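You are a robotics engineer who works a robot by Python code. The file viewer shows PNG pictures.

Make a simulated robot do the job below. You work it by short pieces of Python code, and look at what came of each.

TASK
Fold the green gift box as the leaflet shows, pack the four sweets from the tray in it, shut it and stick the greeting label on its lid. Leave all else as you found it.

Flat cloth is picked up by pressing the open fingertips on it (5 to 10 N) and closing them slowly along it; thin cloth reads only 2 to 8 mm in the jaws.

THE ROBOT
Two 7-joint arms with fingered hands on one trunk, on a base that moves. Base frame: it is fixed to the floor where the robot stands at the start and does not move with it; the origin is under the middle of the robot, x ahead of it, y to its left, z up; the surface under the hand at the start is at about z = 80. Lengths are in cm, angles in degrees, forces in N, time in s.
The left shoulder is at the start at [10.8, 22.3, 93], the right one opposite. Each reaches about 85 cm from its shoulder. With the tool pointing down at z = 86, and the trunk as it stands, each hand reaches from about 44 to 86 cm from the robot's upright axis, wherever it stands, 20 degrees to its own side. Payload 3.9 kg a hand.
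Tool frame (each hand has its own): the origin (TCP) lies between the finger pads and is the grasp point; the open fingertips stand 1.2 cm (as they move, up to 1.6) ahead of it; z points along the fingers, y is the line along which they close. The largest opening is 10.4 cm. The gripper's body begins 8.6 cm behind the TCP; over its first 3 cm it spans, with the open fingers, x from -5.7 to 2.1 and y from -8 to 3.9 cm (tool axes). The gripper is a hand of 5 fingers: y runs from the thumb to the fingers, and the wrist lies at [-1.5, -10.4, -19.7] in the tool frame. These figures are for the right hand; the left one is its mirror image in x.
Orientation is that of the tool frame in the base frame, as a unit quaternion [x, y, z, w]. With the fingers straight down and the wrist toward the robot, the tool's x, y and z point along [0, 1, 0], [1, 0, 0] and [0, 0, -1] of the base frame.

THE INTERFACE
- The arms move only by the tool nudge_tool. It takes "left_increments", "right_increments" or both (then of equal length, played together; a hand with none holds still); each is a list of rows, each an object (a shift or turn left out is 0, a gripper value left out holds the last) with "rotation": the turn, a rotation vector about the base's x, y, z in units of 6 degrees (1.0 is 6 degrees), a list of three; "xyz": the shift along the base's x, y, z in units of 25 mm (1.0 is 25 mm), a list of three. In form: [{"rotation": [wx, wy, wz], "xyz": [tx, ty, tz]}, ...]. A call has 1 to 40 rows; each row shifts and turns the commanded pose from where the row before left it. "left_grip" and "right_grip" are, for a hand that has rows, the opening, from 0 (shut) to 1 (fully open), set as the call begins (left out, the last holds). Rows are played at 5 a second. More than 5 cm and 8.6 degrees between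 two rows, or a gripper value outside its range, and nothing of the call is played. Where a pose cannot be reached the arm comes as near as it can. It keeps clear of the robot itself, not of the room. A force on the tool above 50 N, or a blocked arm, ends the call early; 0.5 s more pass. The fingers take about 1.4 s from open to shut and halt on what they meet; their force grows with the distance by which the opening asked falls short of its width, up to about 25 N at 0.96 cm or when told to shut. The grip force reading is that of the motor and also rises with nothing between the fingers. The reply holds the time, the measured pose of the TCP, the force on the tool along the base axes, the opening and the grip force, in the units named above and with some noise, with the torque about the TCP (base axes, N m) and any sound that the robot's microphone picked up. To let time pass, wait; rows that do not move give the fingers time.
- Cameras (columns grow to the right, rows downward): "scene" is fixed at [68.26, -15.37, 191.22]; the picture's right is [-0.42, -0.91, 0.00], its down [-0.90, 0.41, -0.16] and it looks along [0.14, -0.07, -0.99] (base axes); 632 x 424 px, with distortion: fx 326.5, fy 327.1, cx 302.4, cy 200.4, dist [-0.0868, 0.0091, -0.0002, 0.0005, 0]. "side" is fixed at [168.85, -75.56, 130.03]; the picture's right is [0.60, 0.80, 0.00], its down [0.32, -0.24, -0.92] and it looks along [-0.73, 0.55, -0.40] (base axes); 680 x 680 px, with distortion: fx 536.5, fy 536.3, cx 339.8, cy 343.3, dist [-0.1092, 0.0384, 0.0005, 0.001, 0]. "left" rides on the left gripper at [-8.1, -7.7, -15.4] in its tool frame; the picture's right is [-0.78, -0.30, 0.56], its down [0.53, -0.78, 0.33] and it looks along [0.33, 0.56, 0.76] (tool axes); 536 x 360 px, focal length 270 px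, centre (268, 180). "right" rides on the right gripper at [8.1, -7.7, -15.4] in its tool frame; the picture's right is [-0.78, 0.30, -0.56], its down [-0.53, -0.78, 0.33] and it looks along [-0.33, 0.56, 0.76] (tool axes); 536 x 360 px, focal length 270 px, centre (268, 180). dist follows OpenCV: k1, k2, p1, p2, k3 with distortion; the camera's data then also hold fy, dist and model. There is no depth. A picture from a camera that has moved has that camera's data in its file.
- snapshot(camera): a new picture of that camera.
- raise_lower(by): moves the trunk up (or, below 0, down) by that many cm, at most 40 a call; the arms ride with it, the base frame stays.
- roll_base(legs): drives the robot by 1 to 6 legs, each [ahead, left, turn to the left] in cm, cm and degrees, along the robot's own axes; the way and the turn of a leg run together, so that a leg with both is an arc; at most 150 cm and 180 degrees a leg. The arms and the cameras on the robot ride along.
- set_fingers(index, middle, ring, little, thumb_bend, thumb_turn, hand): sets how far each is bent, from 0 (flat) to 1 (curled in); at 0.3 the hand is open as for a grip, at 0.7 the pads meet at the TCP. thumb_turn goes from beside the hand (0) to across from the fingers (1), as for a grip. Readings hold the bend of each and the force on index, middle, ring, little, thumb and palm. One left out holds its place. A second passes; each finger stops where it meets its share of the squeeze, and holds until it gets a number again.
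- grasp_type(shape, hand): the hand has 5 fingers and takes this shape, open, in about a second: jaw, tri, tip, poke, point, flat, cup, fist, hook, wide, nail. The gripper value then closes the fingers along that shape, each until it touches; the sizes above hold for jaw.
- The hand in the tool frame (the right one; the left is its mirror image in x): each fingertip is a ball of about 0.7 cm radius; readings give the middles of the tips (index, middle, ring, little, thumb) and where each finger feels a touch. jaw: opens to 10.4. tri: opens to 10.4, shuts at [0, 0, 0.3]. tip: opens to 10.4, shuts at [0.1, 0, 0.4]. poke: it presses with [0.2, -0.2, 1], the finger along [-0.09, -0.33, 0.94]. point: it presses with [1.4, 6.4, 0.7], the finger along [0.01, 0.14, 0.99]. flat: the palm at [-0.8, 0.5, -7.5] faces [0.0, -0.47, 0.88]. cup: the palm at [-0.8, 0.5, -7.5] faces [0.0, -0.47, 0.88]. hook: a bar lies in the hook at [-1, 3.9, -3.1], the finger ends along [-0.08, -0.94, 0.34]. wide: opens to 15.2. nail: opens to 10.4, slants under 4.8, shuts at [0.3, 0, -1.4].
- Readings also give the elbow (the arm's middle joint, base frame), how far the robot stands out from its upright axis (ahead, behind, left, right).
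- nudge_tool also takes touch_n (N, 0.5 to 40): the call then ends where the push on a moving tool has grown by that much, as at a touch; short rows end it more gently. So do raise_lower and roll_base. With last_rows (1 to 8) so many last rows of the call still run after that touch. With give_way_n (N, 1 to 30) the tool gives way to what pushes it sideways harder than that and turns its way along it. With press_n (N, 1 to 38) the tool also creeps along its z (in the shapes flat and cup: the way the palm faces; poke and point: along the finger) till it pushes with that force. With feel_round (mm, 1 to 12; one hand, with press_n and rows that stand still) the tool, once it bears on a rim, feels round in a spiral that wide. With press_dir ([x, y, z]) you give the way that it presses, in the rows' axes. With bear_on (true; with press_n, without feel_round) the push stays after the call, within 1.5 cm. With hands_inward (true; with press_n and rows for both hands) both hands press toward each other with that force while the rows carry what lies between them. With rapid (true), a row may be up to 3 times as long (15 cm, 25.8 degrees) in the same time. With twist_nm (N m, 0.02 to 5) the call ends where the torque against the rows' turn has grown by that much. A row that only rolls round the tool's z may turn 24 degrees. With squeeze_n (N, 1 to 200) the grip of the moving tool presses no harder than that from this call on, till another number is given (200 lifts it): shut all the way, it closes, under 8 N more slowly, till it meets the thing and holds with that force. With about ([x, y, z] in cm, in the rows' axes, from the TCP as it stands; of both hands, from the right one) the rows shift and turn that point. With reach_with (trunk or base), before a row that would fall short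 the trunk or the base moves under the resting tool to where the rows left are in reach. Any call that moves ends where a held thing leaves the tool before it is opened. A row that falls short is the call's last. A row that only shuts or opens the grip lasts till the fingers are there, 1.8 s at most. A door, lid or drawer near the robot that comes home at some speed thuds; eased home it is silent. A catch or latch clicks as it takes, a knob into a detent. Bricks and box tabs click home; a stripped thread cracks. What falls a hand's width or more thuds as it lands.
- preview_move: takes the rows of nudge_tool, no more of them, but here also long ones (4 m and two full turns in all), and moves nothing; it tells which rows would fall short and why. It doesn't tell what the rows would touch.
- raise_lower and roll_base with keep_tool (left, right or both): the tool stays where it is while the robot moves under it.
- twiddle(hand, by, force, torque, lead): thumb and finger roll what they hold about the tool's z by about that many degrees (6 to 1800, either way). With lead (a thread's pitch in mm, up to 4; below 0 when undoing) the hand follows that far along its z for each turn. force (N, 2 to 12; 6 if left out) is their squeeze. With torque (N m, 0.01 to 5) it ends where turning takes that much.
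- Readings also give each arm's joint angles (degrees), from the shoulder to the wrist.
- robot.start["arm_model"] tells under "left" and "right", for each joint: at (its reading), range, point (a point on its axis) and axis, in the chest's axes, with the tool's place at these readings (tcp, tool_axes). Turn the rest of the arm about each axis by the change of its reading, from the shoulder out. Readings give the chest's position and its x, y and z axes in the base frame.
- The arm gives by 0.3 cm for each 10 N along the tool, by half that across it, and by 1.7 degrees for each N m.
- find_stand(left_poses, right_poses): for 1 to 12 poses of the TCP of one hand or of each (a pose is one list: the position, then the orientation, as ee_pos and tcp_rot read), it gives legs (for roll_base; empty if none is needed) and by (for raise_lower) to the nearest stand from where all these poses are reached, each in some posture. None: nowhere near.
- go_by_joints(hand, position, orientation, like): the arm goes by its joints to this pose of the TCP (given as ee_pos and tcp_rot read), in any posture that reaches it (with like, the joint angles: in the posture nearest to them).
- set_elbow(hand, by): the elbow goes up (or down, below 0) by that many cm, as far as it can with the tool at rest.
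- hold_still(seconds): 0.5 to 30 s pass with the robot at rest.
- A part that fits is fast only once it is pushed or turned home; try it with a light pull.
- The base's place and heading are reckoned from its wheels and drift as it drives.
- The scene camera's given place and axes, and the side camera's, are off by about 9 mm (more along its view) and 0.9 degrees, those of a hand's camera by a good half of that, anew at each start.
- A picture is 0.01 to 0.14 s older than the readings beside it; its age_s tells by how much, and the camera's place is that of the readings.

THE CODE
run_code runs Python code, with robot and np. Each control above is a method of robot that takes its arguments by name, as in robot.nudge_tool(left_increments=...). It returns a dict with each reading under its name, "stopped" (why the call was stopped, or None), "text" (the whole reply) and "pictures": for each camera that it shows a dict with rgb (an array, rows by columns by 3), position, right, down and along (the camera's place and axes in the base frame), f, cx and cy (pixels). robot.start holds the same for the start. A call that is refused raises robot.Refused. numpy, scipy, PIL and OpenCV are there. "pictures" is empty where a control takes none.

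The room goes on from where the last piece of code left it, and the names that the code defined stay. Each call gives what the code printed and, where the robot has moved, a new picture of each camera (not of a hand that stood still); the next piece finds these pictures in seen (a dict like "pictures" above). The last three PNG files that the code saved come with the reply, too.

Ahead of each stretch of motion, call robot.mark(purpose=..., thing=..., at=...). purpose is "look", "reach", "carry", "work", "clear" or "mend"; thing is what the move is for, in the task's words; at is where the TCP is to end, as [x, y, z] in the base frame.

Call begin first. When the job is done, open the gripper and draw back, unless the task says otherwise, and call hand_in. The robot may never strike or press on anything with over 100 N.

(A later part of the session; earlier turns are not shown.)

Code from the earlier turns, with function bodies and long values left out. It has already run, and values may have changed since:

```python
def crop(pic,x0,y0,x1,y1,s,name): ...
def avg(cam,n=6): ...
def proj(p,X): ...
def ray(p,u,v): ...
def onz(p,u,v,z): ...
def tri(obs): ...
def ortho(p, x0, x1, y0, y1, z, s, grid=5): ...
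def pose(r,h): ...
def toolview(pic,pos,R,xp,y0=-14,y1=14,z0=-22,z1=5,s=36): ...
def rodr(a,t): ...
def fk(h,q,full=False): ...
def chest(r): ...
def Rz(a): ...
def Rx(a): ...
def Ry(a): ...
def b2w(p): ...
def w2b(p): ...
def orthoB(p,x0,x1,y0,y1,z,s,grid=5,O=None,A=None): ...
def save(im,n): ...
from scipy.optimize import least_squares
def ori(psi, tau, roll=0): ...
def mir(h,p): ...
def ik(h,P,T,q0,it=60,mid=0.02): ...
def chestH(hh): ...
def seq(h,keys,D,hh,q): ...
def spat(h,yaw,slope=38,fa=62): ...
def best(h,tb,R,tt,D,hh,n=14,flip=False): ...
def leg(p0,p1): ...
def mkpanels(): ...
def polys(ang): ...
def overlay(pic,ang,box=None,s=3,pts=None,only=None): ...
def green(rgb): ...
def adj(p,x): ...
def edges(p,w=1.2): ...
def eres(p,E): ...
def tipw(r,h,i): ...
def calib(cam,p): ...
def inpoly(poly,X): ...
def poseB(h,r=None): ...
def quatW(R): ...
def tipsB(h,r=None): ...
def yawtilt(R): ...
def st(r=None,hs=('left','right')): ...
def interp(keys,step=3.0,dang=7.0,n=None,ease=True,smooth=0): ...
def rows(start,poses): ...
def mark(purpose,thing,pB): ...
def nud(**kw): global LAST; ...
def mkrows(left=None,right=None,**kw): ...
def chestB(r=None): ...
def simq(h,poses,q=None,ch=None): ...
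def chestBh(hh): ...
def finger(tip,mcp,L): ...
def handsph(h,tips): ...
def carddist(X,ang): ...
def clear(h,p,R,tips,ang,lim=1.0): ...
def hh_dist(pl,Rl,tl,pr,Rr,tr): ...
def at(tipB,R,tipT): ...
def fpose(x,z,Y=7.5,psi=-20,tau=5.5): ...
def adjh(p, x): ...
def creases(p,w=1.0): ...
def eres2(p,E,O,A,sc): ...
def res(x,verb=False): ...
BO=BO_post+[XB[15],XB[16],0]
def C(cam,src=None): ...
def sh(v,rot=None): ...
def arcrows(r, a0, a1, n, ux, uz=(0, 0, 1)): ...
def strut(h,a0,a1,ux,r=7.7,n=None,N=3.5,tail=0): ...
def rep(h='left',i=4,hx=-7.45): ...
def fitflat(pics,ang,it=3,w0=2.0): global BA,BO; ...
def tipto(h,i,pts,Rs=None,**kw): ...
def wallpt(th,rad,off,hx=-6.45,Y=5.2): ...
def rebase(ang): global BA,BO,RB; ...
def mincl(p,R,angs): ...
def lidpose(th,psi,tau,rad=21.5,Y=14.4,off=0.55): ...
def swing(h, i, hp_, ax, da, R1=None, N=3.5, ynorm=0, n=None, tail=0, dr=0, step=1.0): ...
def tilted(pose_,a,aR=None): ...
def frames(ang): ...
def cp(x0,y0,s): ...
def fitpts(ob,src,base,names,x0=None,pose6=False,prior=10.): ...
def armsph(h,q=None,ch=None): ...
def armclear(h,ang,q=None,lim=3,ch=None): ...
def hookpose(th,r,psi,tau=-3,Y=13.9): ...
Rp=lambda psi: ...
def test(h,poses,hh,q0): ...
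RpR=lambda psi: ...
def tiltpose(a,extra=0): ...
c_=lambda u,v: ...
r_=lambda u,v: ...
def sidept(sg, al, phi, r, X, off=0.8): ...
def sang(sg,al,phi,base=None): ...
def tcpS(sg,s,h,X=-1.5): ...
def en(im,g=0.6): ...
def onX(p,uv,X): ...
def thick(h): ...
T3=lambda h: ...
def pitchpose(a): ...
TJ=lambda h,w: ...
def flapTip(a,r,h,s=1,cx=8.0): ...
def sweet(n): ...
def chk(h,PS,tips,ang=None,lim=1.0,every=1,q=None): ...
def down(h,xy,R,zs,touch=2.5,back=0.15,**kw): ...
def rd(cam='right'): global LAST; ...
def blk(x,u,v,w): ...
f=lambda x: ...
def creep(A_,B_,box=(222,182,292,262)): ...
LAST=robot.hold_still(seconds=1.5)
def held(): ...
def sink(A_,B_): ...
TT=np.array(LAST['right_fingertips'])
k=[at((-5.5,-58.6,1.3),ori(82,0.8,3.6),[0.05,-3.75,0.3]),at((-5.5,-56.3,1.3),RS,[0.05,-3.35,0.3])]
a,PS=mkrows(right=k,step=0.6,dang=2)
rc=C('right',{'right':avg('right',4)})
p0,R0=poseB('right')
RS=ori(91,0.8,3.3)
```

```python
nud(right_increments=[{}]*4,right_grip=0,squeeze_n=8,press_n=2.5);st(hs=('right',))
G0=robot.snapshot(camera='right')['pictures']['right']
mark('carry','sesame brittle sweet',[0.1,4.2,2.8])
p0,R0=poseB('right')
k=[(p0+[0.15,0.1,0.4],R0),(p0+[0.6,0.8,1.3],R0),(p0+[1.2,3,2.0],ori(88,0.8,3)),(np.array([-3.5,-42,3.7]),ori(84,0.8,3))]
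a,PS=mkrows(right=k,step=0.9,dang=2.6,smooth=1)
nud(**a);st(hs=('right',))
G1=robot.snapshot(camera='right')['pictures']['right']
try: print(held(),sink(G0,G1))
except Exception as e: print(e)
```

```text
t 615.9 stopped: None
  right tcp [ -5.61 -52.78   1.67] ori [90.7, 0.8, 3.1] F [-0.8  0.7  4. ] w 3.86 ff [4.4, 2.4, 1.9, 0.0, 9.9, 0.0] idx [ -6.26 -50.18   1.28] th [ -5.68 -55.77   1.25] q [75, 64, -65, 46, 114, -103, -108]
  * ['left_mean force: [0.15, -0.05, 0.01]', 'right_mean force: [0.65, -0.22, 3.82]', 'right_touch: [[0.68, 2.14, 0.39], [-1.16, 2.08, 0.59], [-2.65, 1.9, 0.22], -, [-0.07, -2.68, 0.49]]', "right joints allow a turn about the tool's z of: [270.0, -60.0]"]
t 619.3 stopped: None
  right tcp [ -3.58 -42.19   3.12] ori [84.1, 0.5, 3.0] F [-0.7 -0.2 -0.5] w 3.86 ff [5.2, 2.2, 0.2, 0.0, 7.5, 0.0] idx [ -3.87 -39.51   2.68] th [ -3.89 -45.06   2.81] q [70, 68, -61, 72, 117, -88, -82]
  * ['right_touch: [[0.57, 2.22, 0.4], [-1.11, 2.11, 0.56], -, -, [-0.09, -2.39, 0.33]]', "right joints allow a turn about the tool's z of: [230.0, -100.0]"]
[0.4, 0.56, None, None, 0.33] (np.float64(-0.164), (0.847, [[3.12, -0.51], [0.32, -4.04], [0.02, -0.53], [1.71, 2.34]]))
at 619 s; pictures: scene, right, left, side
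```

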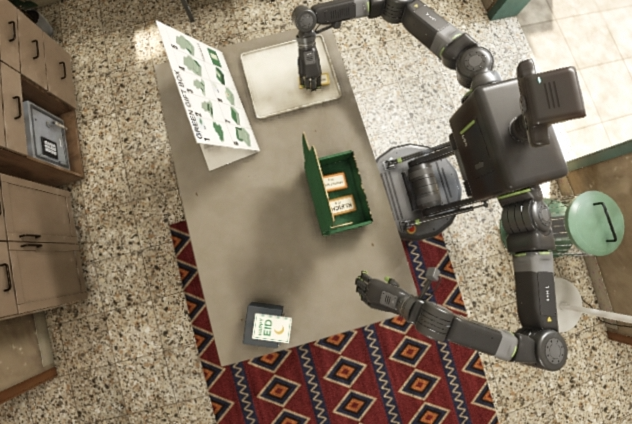

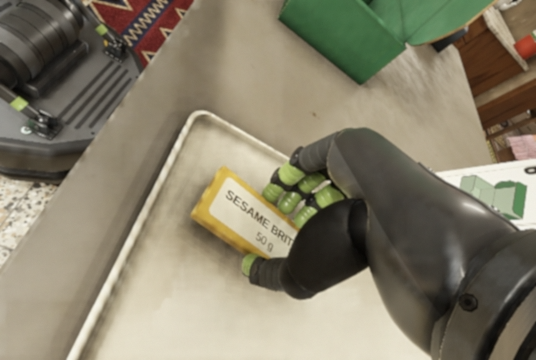

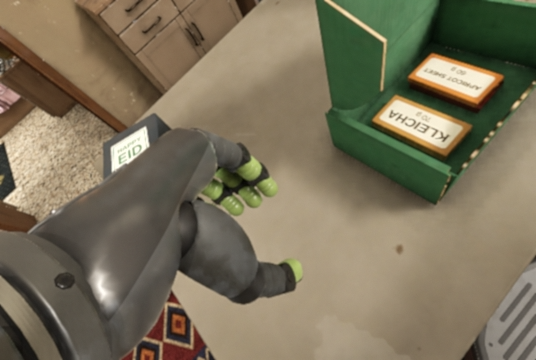

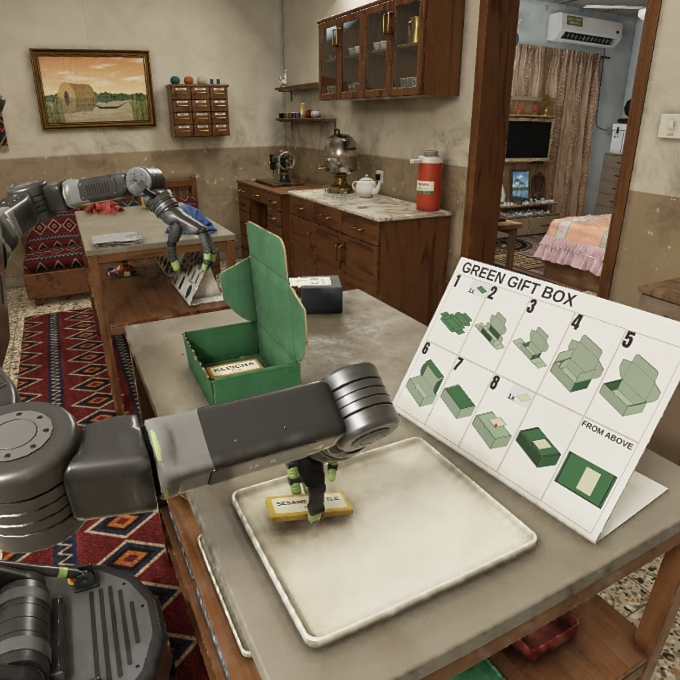

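```python
rc=C('right',{'right':avg('right',4)})
save(overlay(rc,None,(150,90,350,310),5),'b.png')
for uv in [(222,119),(250,137),(280,158)]: print(np.round(w2b(onz(rc,*uv,BO[2]+1.55)),2))
```

```text
[ -9.45 -34.36   1.55]
[ -6.58 -34.52   1.55]
[ -3.21 -34.88   1.55]
at 619 s; pictures: b.png
```

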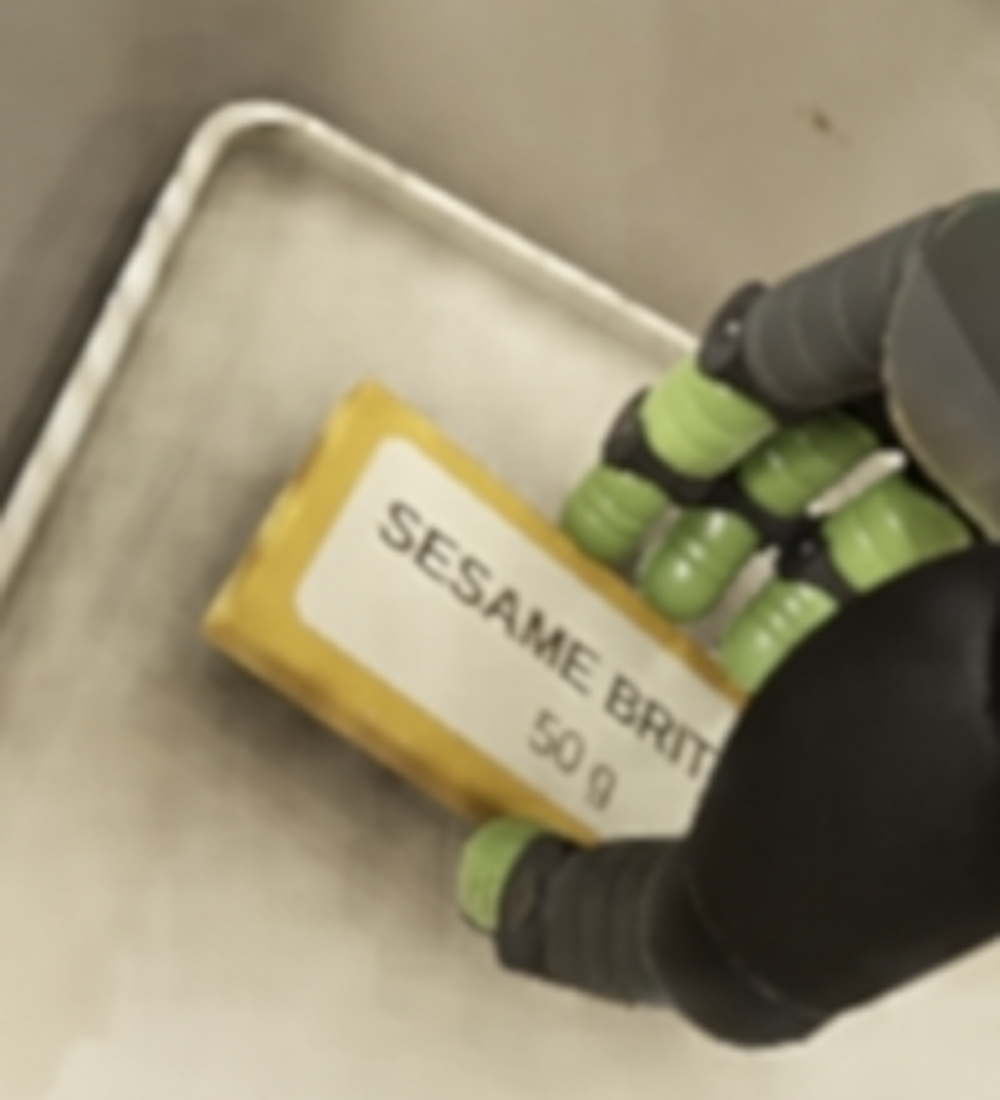

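```python
p0,R0=poseB('right');RS=ori(90,0.5,3.3)
k=[(np.array([-3.3,-40.5,4.1]),ori(86,0.5,2.5)),(np.array([-2.5,-34.3,4.1]),RS)]
a,PS=mkrows(right=k,step=0.8,dang=2.6,smooth=1)
mark('mend','sesame brittle sweet',[-2.5,-34.3,2.4])
nud(**a);st(hs=('right',))
if LAST['stopped'] is None:
    down('right',[-2.5,-34.35],RS,[3.5,3.2,3.0,2.85,2.7,2.55,2.4],touch=3,back=0.0);st(hs=('right',))
sd=C('side',{'side':avg('side',6)});save(overlay(sd,None,(240,420,360,510),9),'a.png')
```

```text
t 622.1 stopped: None
  right tcp [ -2.35 -34.35   3.94] ori [89.8, 0.6, 3.8] F [-0.5  0.4 -0.6] w 3.86 ff [5.3, 2.3, 0.2, 0.0, 7.6, 0.0] idx [ -2.91 -31.71   3.52] th [ -2.38 -37.23   3.63] q [73, 62, -63, 80, 115, -87, -75]
  * ['right_touch: [[0.53, 2.18, 0.42], [-1.08, 2.12, 0.48], -, -, [-0.14, -2.43, 0.32]]', "right joints allow a turn about the tool's z of: [220.0, -110.0]"]
t 623.4 stopped: stopped in row 5 (right hand): the held thing left the tool; the commanded pose is now the measured one
  right tcp [ -2.65 -34.21   3.19] ori [90.4, 0.4, 3.2] F [-0.2  0.6  1.2] w 1.86 ff [0.0, 1.7, 0.0, 0.0, 0.1, 0.0] idx [ -3.26 -32.63   2.86] th [ -2.66 -35.95   2.83] q [72, 62, -63, 80, 115, -86, -76]
  * ['right_touch: [-, [-1.66, 1.68, 1.18], -, -, -]', "right joints allow a turn about the tool's z of: [220.0, -110.0]", 'stopped in row 5 (right hand): the held thing left the tool; the commanded pose is now the measured one']
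at 624 s; pictures: scene, right, left, side, a.png
```

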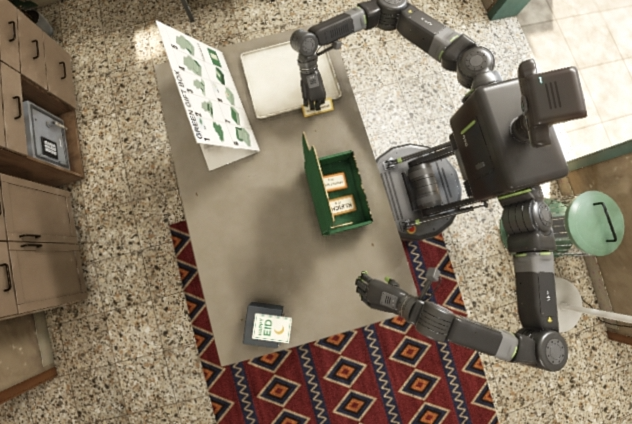

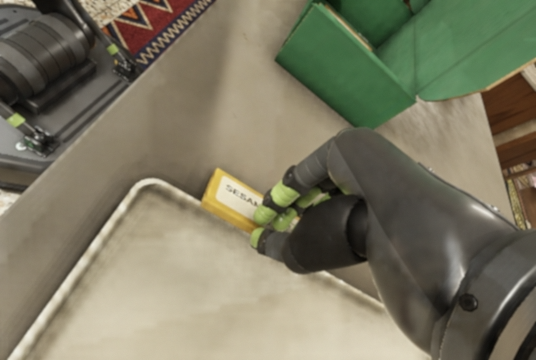

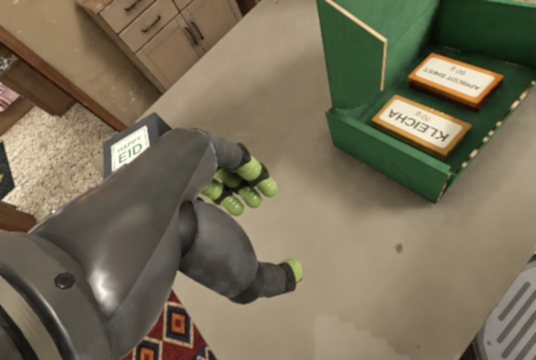

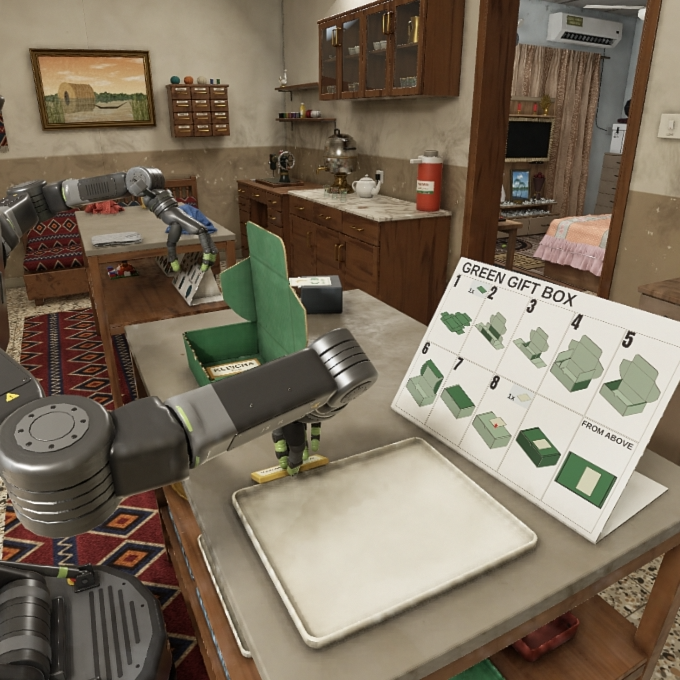

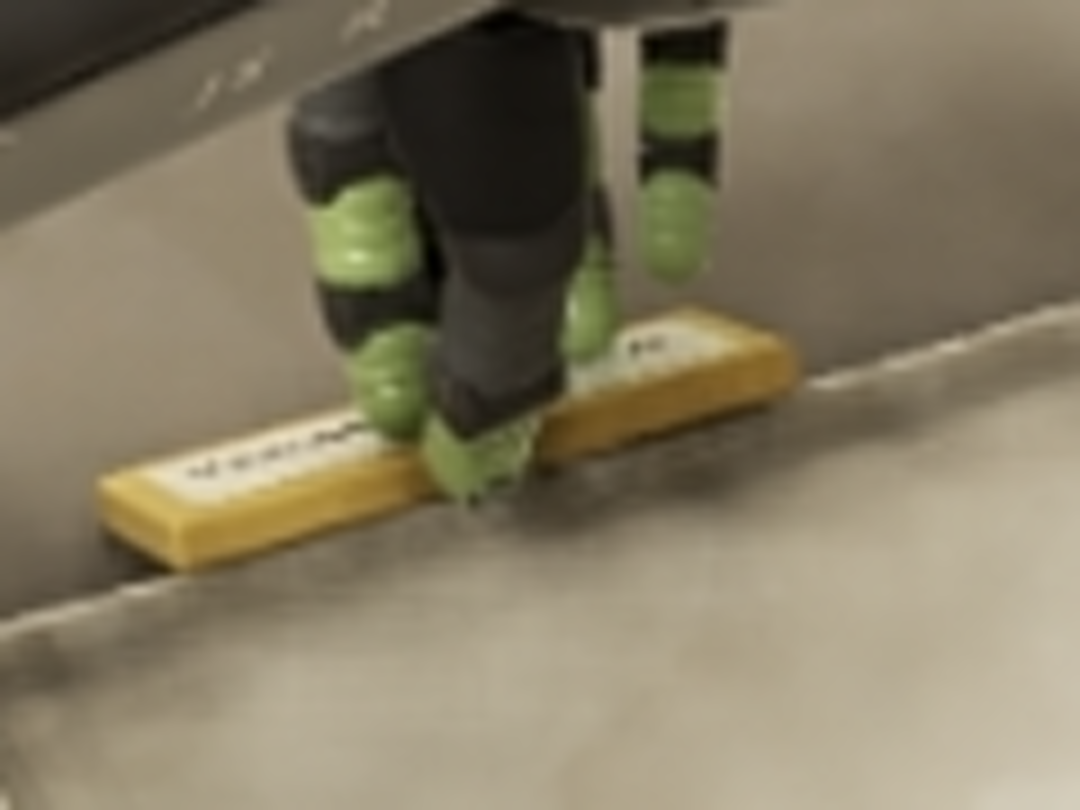

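```python
rc=C('right',{'right':avg('right',6)});sd=C('side',{'side':avg('side',10)});sc=C('scene',{'scene':avg('scene',10)})
save(overlay(sd,None,(240,420,360,510),9),'a.png')
save(overlay(rc,None,(170,140,330,280),7),'b.png')
save(overlay(sc,None,(290,85,350,130),16),'c.png')
```

```text
at 624 s; pictures: a.png, b.png, c.png
```

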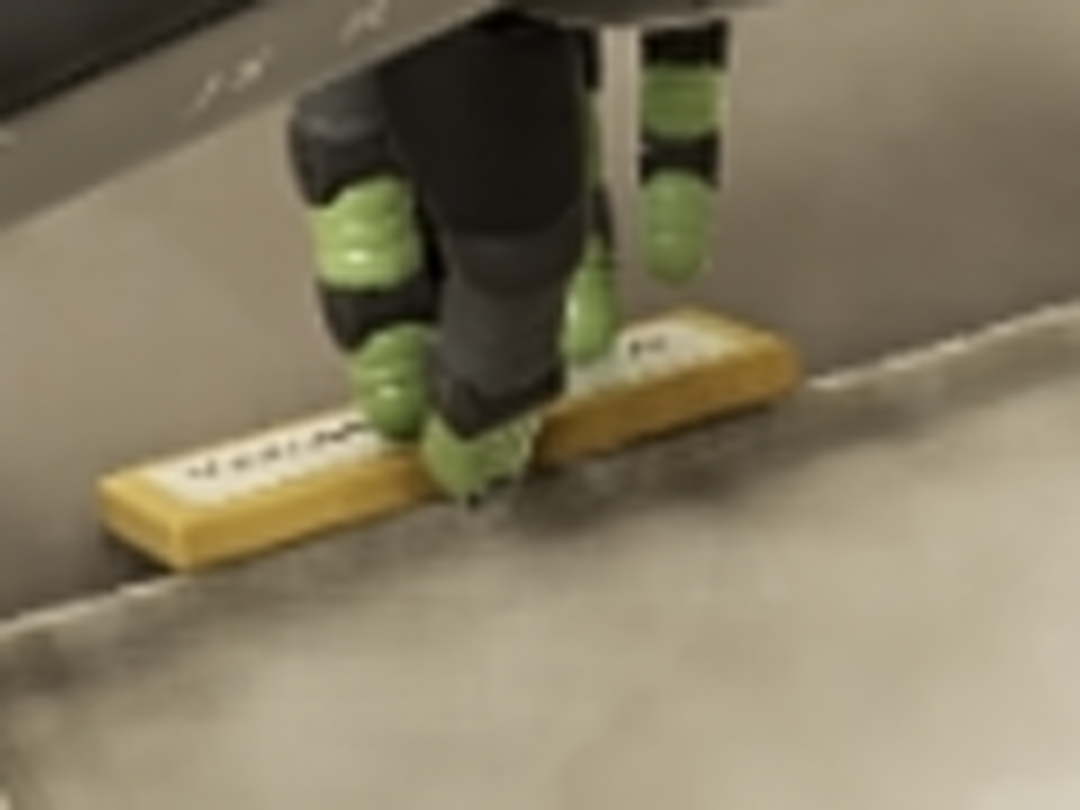

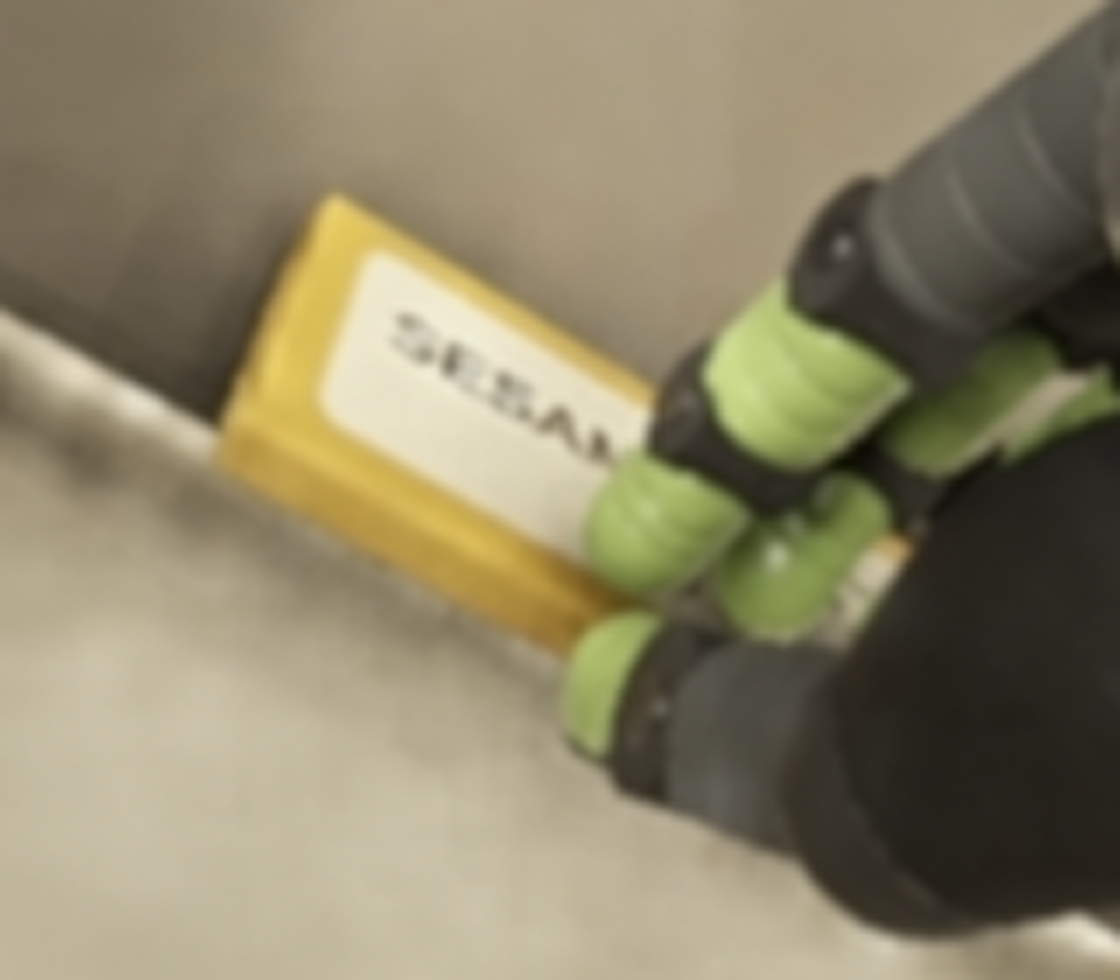

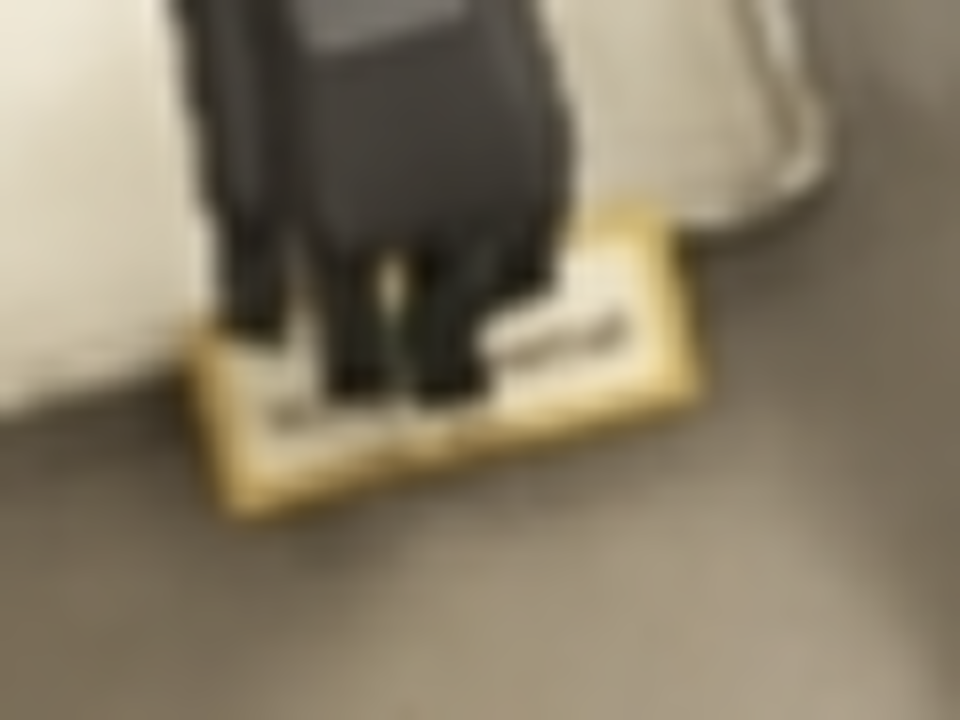

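```python
s9=cp(240,420,9);l7=cp(170,140,7);c16=cp(290,85,16)
def blk2(x,u,v,w):
    Rb=Rz(x[3])@Ry(x[4])@Rx(x[5]);return x[:3]+Rb@np.array([u*10.77/2,v*4.28/2,w*x[6]/2])
obs=[(sd,(-1,1,1),s9(98,478)),(sd,(-1,-1,1),s9(178,520)),(sd,(-1,-1,-1),s9(185,576)),(sd,(1,-1,1),s9(792,336)),(sd,(1,-1,-1),s9(805,388)),(sd,(1,1,1),s9(702,305)),
(rc,(-1,1,1),l7(335,188)),(rc,(-1,-1,1),l7(250,425)),(rc,(-1,-1,-1),l7(212,464)),(sc,(-1,1,1),c16(705,395)),(sc,(1,1,1),c16(237,522))]
f=lambda x:np.ravel([proj(p,b2w(blk2(x,*k)))-uv for p,k,uv in obs])
sol=least_squares(f,[-2.6,-33,1.3,0,0,-25,0.9]);xs=sol.x;print(np.round(xs,2),np.round(sol.fun,1))
for v in (1,-1):
    for w in (1,-1): print(v,w,np.round(blk2(xs,0,v,w),2))
print(np.round(tipsB('right'),2),LAST['right_bend'])
T=tipsB('right');print('side thumb',np.round((proj(sd,b2w(T[4]))-[240,420]+.5)*9),'hand idx',np.round((proj(rc,b2w(T[0]))-[170,140]+.5)*7))
for uv in [(60,350),(160,405),(1085,925)]: print('rim',np.round(w2b(onz(rc,*l7(*uv),BO[2]+1.5)),2))
```

```text
[ -2.25 -32.63   1.68   2.3    0.33 -23.73   0.77] [ 0.7  0.7  1.   1.2  1.3  0.3  1.   0.4  0.6 -0.4 -0.9  0.  -0.4 -0.9
  0.  -1.4  0.1 -0.1 -0.4 -1.6  0.1 -1.3]
1 1 [ -2.34 -30.52   1.17]
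1 -1 [ -2.33 -30.83   0.46]
-1 1 [ -2.17 -34.43   2.89]
-1 -1 [ -2.16 -34.74   2.19]
[[ -3.26 -32.63   2.86]
 [ -1.55 -32.34   2.68]
 [  0.19 -32.48   3.01]
 [  1.56 -32.6    4.11]
 [ -2.66 -35.95   2.83]] [0.63, 0.61, 0.63, 0.65, 0.63, 1.0]
side thumb [511. 497.] hand idx [666. 467.]
rim [ -9.32 -34.4    1.5 ]
rim [ -8.19 -34.37   1.5 ]
rim [  4.64 -34.21   1.5 ]
at 624 s; pictures: none, as the robot has not moved
```

```python
p0,R0=poseB('right');tp=p0+R0@[-1.62,1.68,1.2]
def f2(x):
    r=[]
    for p,k,uv in obs:
        off=x[7:10] if p is sd else (x[10:13] if p is rc else x[13:16])
        r+=list((proj(p,b2w(blk2(x,*k)+off))-uv)/0.6)
    Rb=Rz(x[3])@Ry(x[4])@Rx(x[5])
    r+=[blk2(x,1,1,-1)[2]/0.1,blk2(x,-1,1,-1)[2]/0.1,((tp-x[:3])@Rb[:,2]-x[6]/2)/0.1,(x[6]-0.87)/0.05]+list(x[7:10]/0.35)+list(x[10:13]/0.2)+list(x[13:16]/0.4)
    return np.array(r)
sol=least_squares(f2,np.r_[xs,np.zeros(9)]);xs2=sol.x;print(np.round(xs2,2),np.round(np.sqrt(np.mean(sol.fun**2)),2))
for v in (1,-1):
    for w in (1,-1): print(v,w,np.round(blk2(xs2,0,v,w),2))
for tau in (0,20,35,45):
    print(tau,simq('right',interp([poseB('right'),(np.array([-2.3,-34,2]),ori(91,tau,3))]))[-1])
```

```text
[-2.170e+00 -3.239e+01  1.300e+00  1.170e+00  1.700e-01 -2.388e+01
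  8.400e-01 -5.000e-02  4.000e-02  2.300e-01  4.000e-02 -1.800e-01
 -4.000e-02 -8.000e-02  1.200e-01 -1.000e-02] 0.62
1 1 [ -2.22 -30.26   0.82]
1 -1 [ -2.21 -30.6    0.04]
-1 1 [ -2.13 -34.17   2.55]
-1 -1 [ -2.13 -34.52   1.78]
0 ([71, 61, -63, 79, 114, -86, -77], 0.0, 0)
20 ([62, 59, -52, 67, 129, -91, -89], 0.0, 0)
35 ([54, 54, -41, 56, 135, -99, -94], 0.0, 0)
45 ([51, 48, -32, 47, 136, -106, -96], 0.0, 0)
at 624 s; pictures: none, as the robot has not moved
```

```python
RS=ori(91,-4,1);p0,R0=poseB('right')
k=[(p0+[0,0.1,0.4],R0),(np.array([-2.4,-32.6,3.4]),RS),(np.array([-2.4,-32.6,1.7]),RS)]
a,PS=mkrows(right=k,step=0.7,dang=2)
mark('mend','sesame brittle sweet',[-2.4,-34.8,1.7])
nud(**a,right_grip=5.6/10.4,touch_n=3);st(hs=('right',));print(np.round(tipsB('right'),2))
T=tipsB('right')
if LAST['stopped'] is None and T[1,2]<1.25:
    dy=-31.4-T[:2,1].mean();dz=0.98-T[:2,2].min()
    nud(right_increments=rows(poseB('right'),[(poseB('right')[0]+[0,dy*f_,dz],poseB('right')[1]) for f_ in np.linspace(0,1,8)[1:]]));st(hs=('right',));print(np.round(tipsB('right'),2))
rc=C('right',{'right':avg('right',6)});sd=C('side',{'side':avg('side',8)})
save(overlay(sd,None,(240,420,360,510),9),'a.png')
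save(overlay(rc,None,(170,130,330,290),7),'b.png')
```

```text
t 624.6 stopped: stopped in row 1 (right hand): the force on the tool changed by as much as was asked; the commanded pose now lies on the row's line, as far along as the tool got
  right tcp [ -2.62 -34.14   3.51] ori [90.4, 0.4, 3.2] F [-0.3  0.4  0.3] w 3.18 ff [0.0, 0.0, 0.1, 0.0, 0.1, 0.0] idx [ -3.23 -31.72   3.16] th [ -2.66 -36.81   3.22] q [72, 62, -63, 80, 115, -86, -76]
  * ["right joints allow a turn about the tool's z of: [220.0, -110.0]", "stopped in row 1 (right hand): the force on the tool changed by as much as was asked; the commanded pose now lies on the row's line, as far along as the tool got"]
[[ -3.23 -31.72   3.16]
 [ -1.66 -31.7    3.02]
 [  0.11 -31.41   3.4 ]
 [  1.87 -31.37   4.51]
 [ -2.66 -36.81   3.22]]
at 625 s; pictures: scene, right, side, a.png, b.png
```

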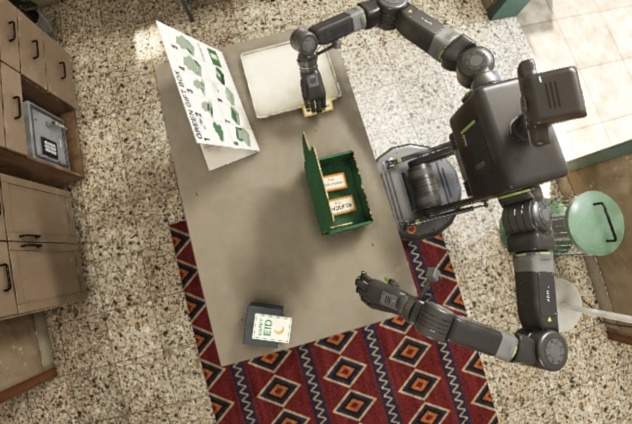

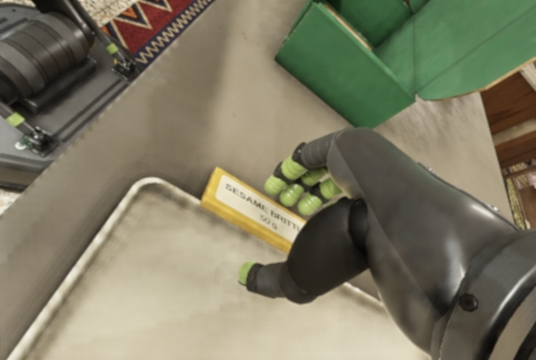

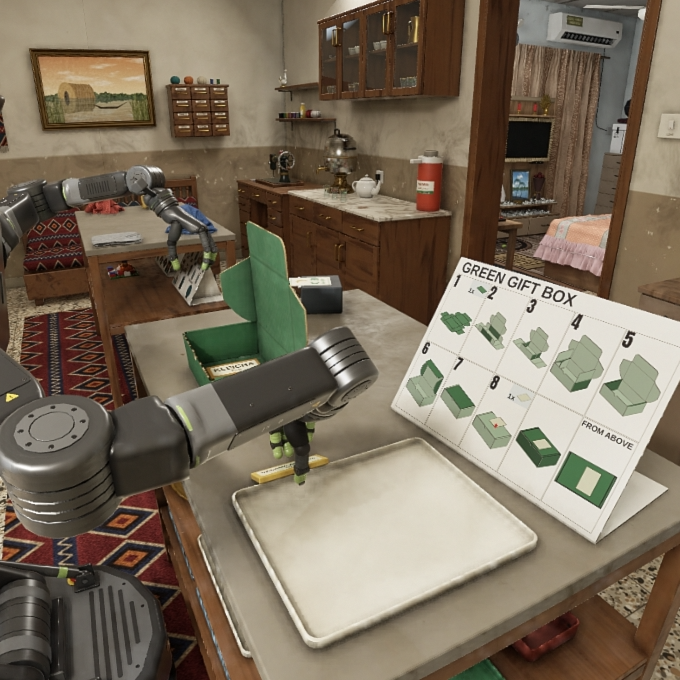

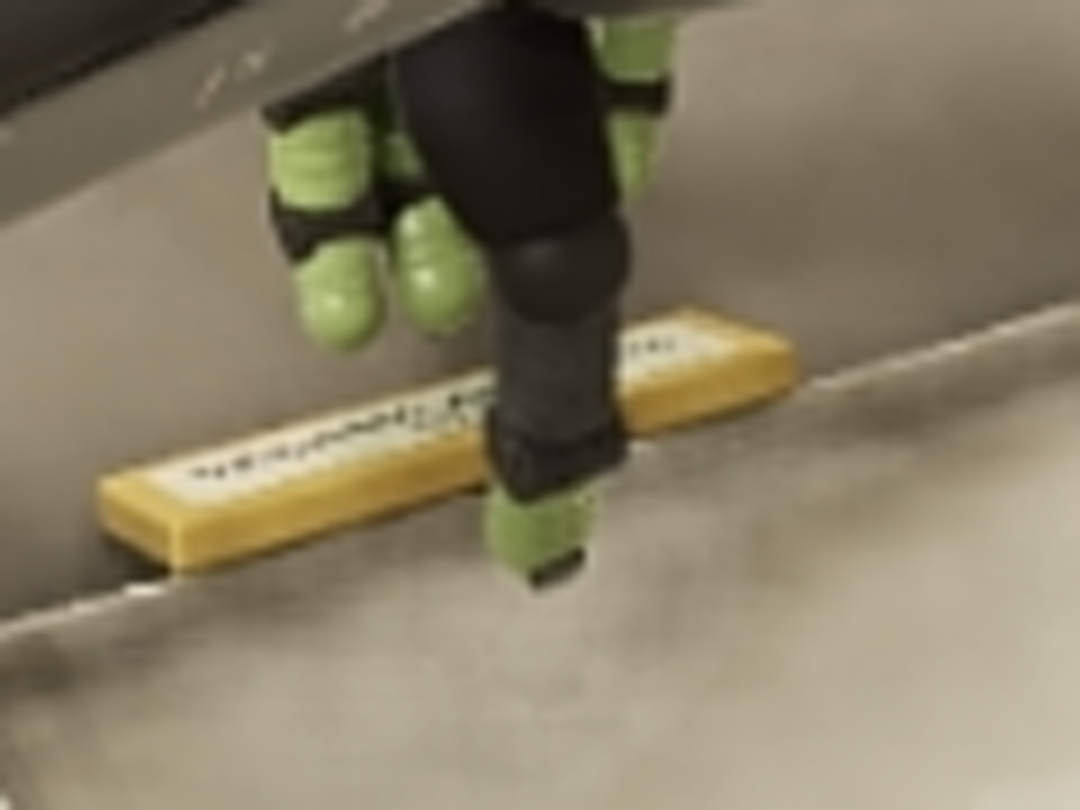

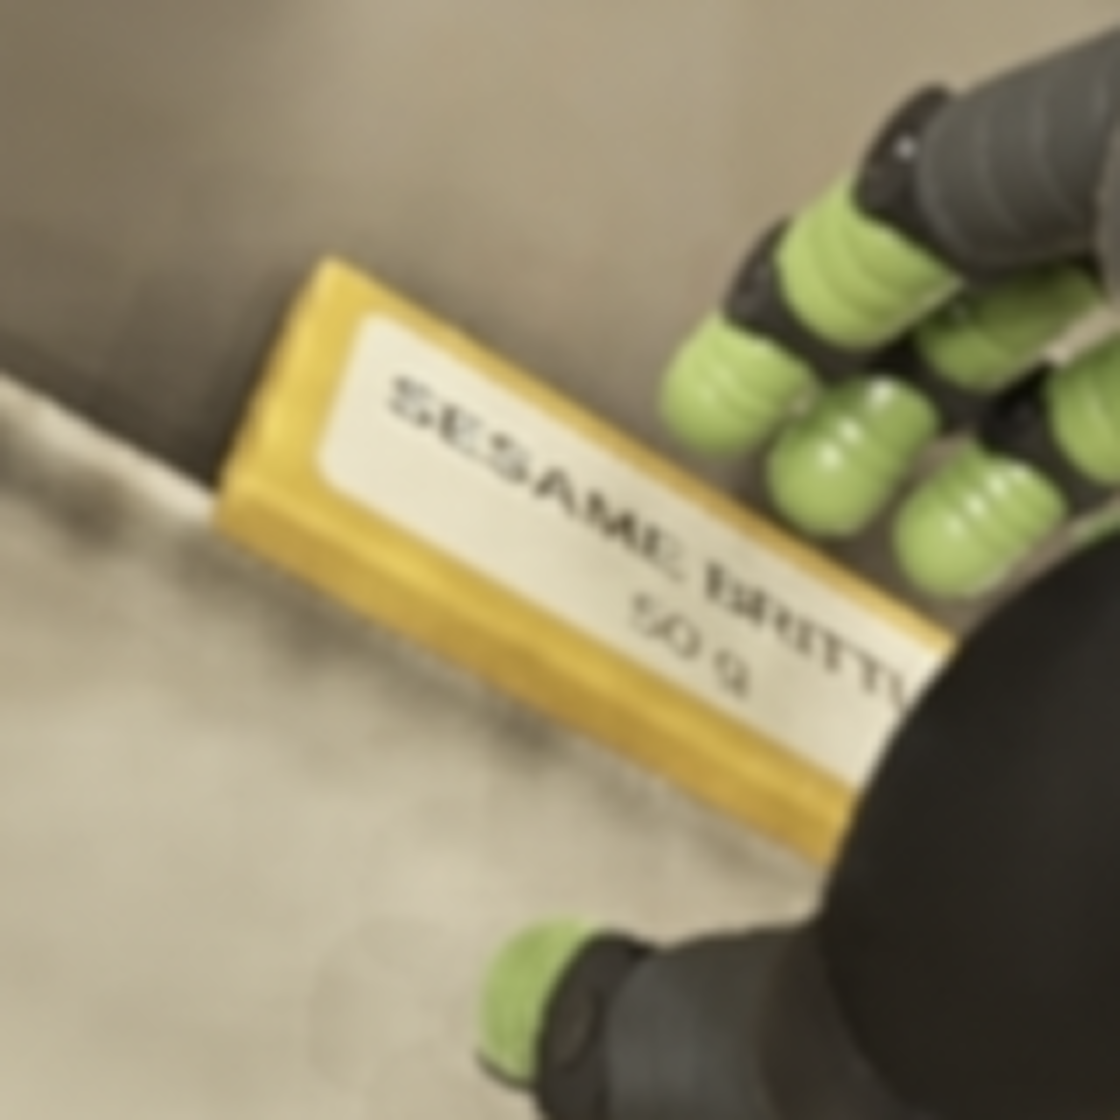

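```python
k=[(np.array([-2.4,-32.6,3.4]),RS),(np.array([-2.4,-32.6,1.7]),RS)]
a,PS=mkrows(right=k,step=0.7,dang=2)
nud(**a,right_grip=5.6/10.4);st(hs=('right',));print(np.round(tipsB('right'),2))
T=tipsB('right')
if LAST['stopped'] is None and T[1,2]<1.3 and max(LAST['right_finger forces'])<1:
    dy=-31.4-T[:2,1].mean();dz=1.0-T[:2,2].min()
    nud(right_increments=rows(poseB('right'),[(poseB('right')[0]+[0,dy*f_,dz],poseB('right')[1]) for f_ in np.linspace(0,1,8)[1:]]));st(hs=('right',));print(np.round(tipsB('right'),2))
rc=C('right',{'right':avg('right',6)});sd=C('side',{'side':avg('side',8)})
save(overlay(sd,None,(240,420,360,510),9),'a.png')
save(overlay(rc,None,(170,130,330,290),7),'b.png')
```

```text
t 626.5 stopped: None
  right tcp [ -2.43 -32.47   1.78] ori [91.0, -4.1, 0.9] F [ 0.5 -0.1 -0.2] w 5.53 ff [0.0, 0.1, 0.1, 0.0, 0.0, 0.0] idx [ -3.16 -29.01   1.14] th [ -2.44 -36.03   1.72] q [71, 62, -64, 86, 109, -82, -73]
  * ["right joints allow a turn about the tool's z of: [210.0, -120.0]"]
[[ -3.16 -29.01   1.14]
 [ -1.44 -29.04   1.07]
 [  0.32 -28.84   1.48]
 [  1.67 -28.62   2.63]
 [ -2.44 -36.03   1.72]]
t 628.9 stopped: None
  right tcp [ -2.31 -35.01   1.68] ori [91.0, -3.8, 0.8] F [ 0.1  1.  -0.9] w 5.59 ff [0.3, 0.2, 0.0, 0.0, 0.0, 0.0] idx [ -2.99 -31.5    1.05] th [ -2.32 -38.57   1.61] q [71, 62, -63, 82, 110, -84, -77]
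  * ['right_touch: [[0.69, 3.09, 0.9], [-1.02, 3.13, 0.79], -, -, -]', "right joints allow a turn about the tool's z of: [220.0, -110.0]"]
[[ -2.99 -31.5    1.05]
 [ -1.32 -31.48   1.05]
 [  0.44 -31.38   1.4 ]
 [  1.79 -31.17   2.55]
 [ -2.32 -38.57   1.61]]
at 629 s; pictures: scene, right, side, a.png, b.png
```

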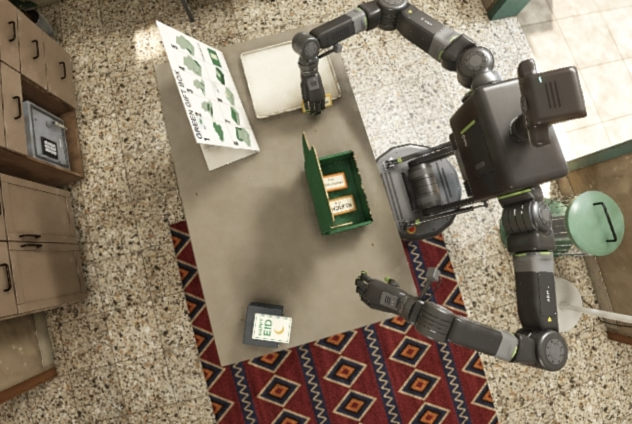

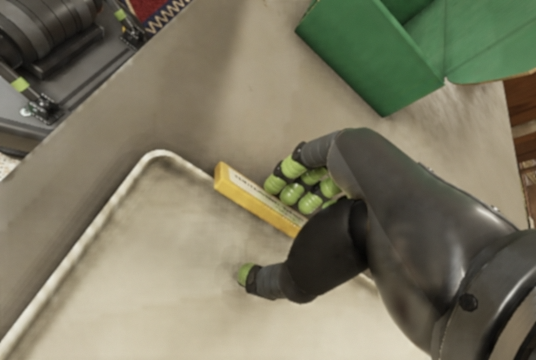

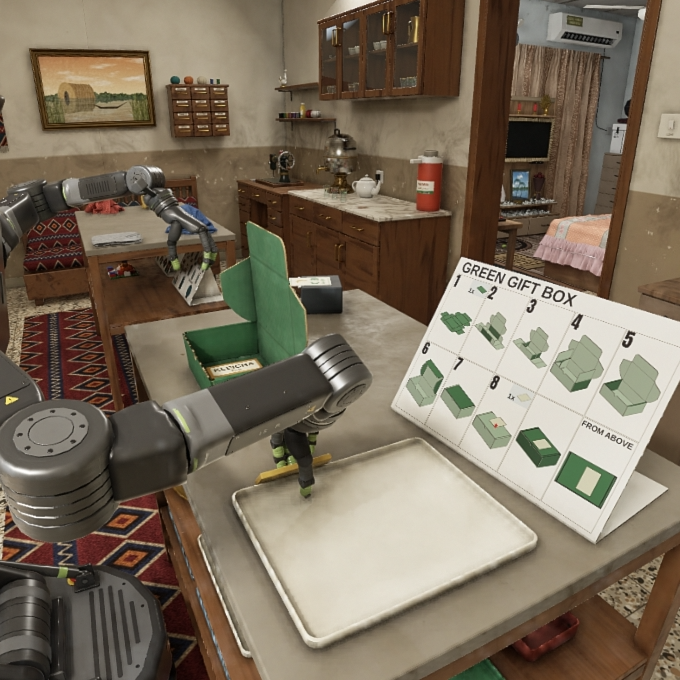

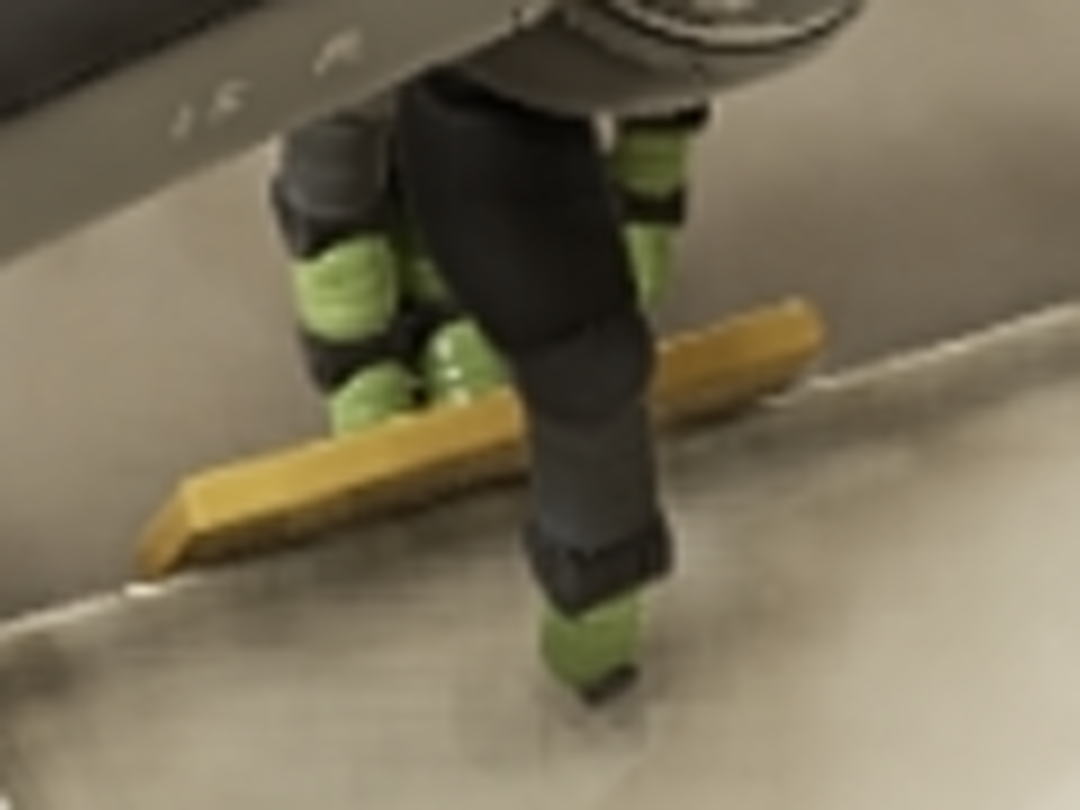

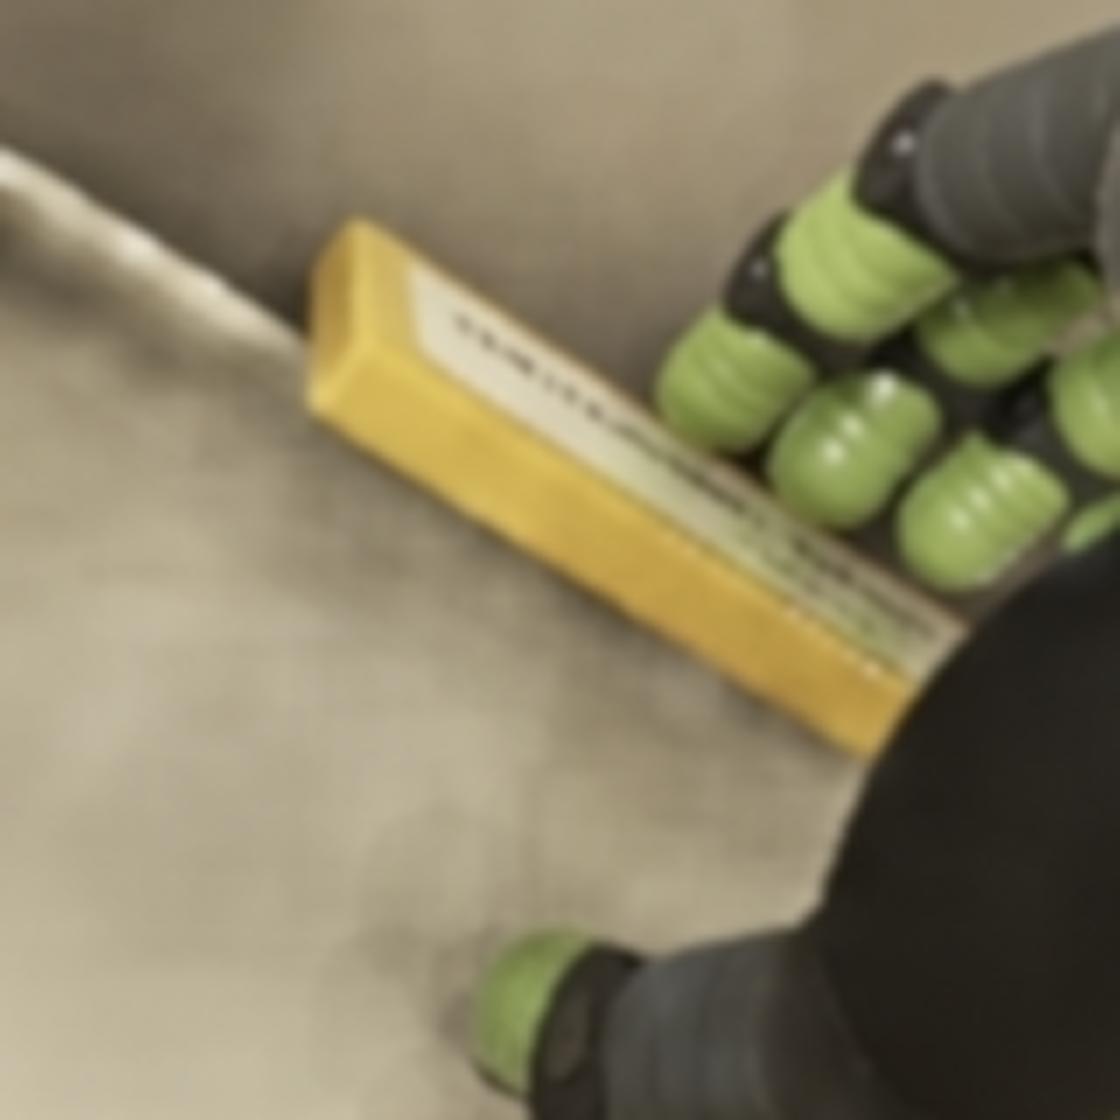

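```python
l7=cp(170,130,7)
obs=[(sd,(-1,-1,1),s9(182,485)),(sd,(-1,-1,-1),s9(192,533)),(sd,(-1,1,1),s9(134,553)),(sd,(1,-1,1),s9(800,293)),(sd,(1,-1,-1),s9(826,338)),
(rc,(-1,1,1),l7(358,217)),(rc,(-1,-1,1),l7(365,345)),(rc,(-1,-1,-1),l7(308,405)),(rc,(-1,1,-1),l7(314,265))]
def f2(x):
    r=[]
    for p,k,uv in obs:
        off=x[7:10] if p is sd else x[10:13]
        r+=list((proj(p,b2w(blk2(x,*k)+off))-uv)/0.6)
    r+=[blk2(x,1,1,-1)[2]/0.1,blk2(x,-1,1,-1)[2]/0.1,(x[6]-0.87)/0.05]+list((x[7:10]-[0,0,.2])/0.3)+list((x[10:13]-[0,-.15,0])/0.15)
    return np.array(r)
sol=least_squares(f2,np.r_[-2.2,-33.7,2,0,0,-48,0.85,np.zeros(6)]);xs2=sol.x;np.set_printoptions(suppress=True);print(np.round(xs2,2),np.round(np.sqrt(np.mean(sol.fun**2)),2))
for v in (1,-1):
    for w in (1,-1): print(v,w,np.round(blk2(xs2,0,v,w),2))
```

```text
[ -2.2  -33.61   1.85   1.61  -0.22 -47.79   0.78  -0.09   0.05   0.27
   0.02  -0.16  -0.02] 0.73
1 1 [ -2.25 -31.89   0.53]
1 -1 [ -2.23 -32.46   0.  ]
-1 1 [ -2.18 -34.76   3.7 ]
-1 -1 [ -2.16 -35.34   3.17]
at 629 s; pictures: none, as the robot has not moved
```

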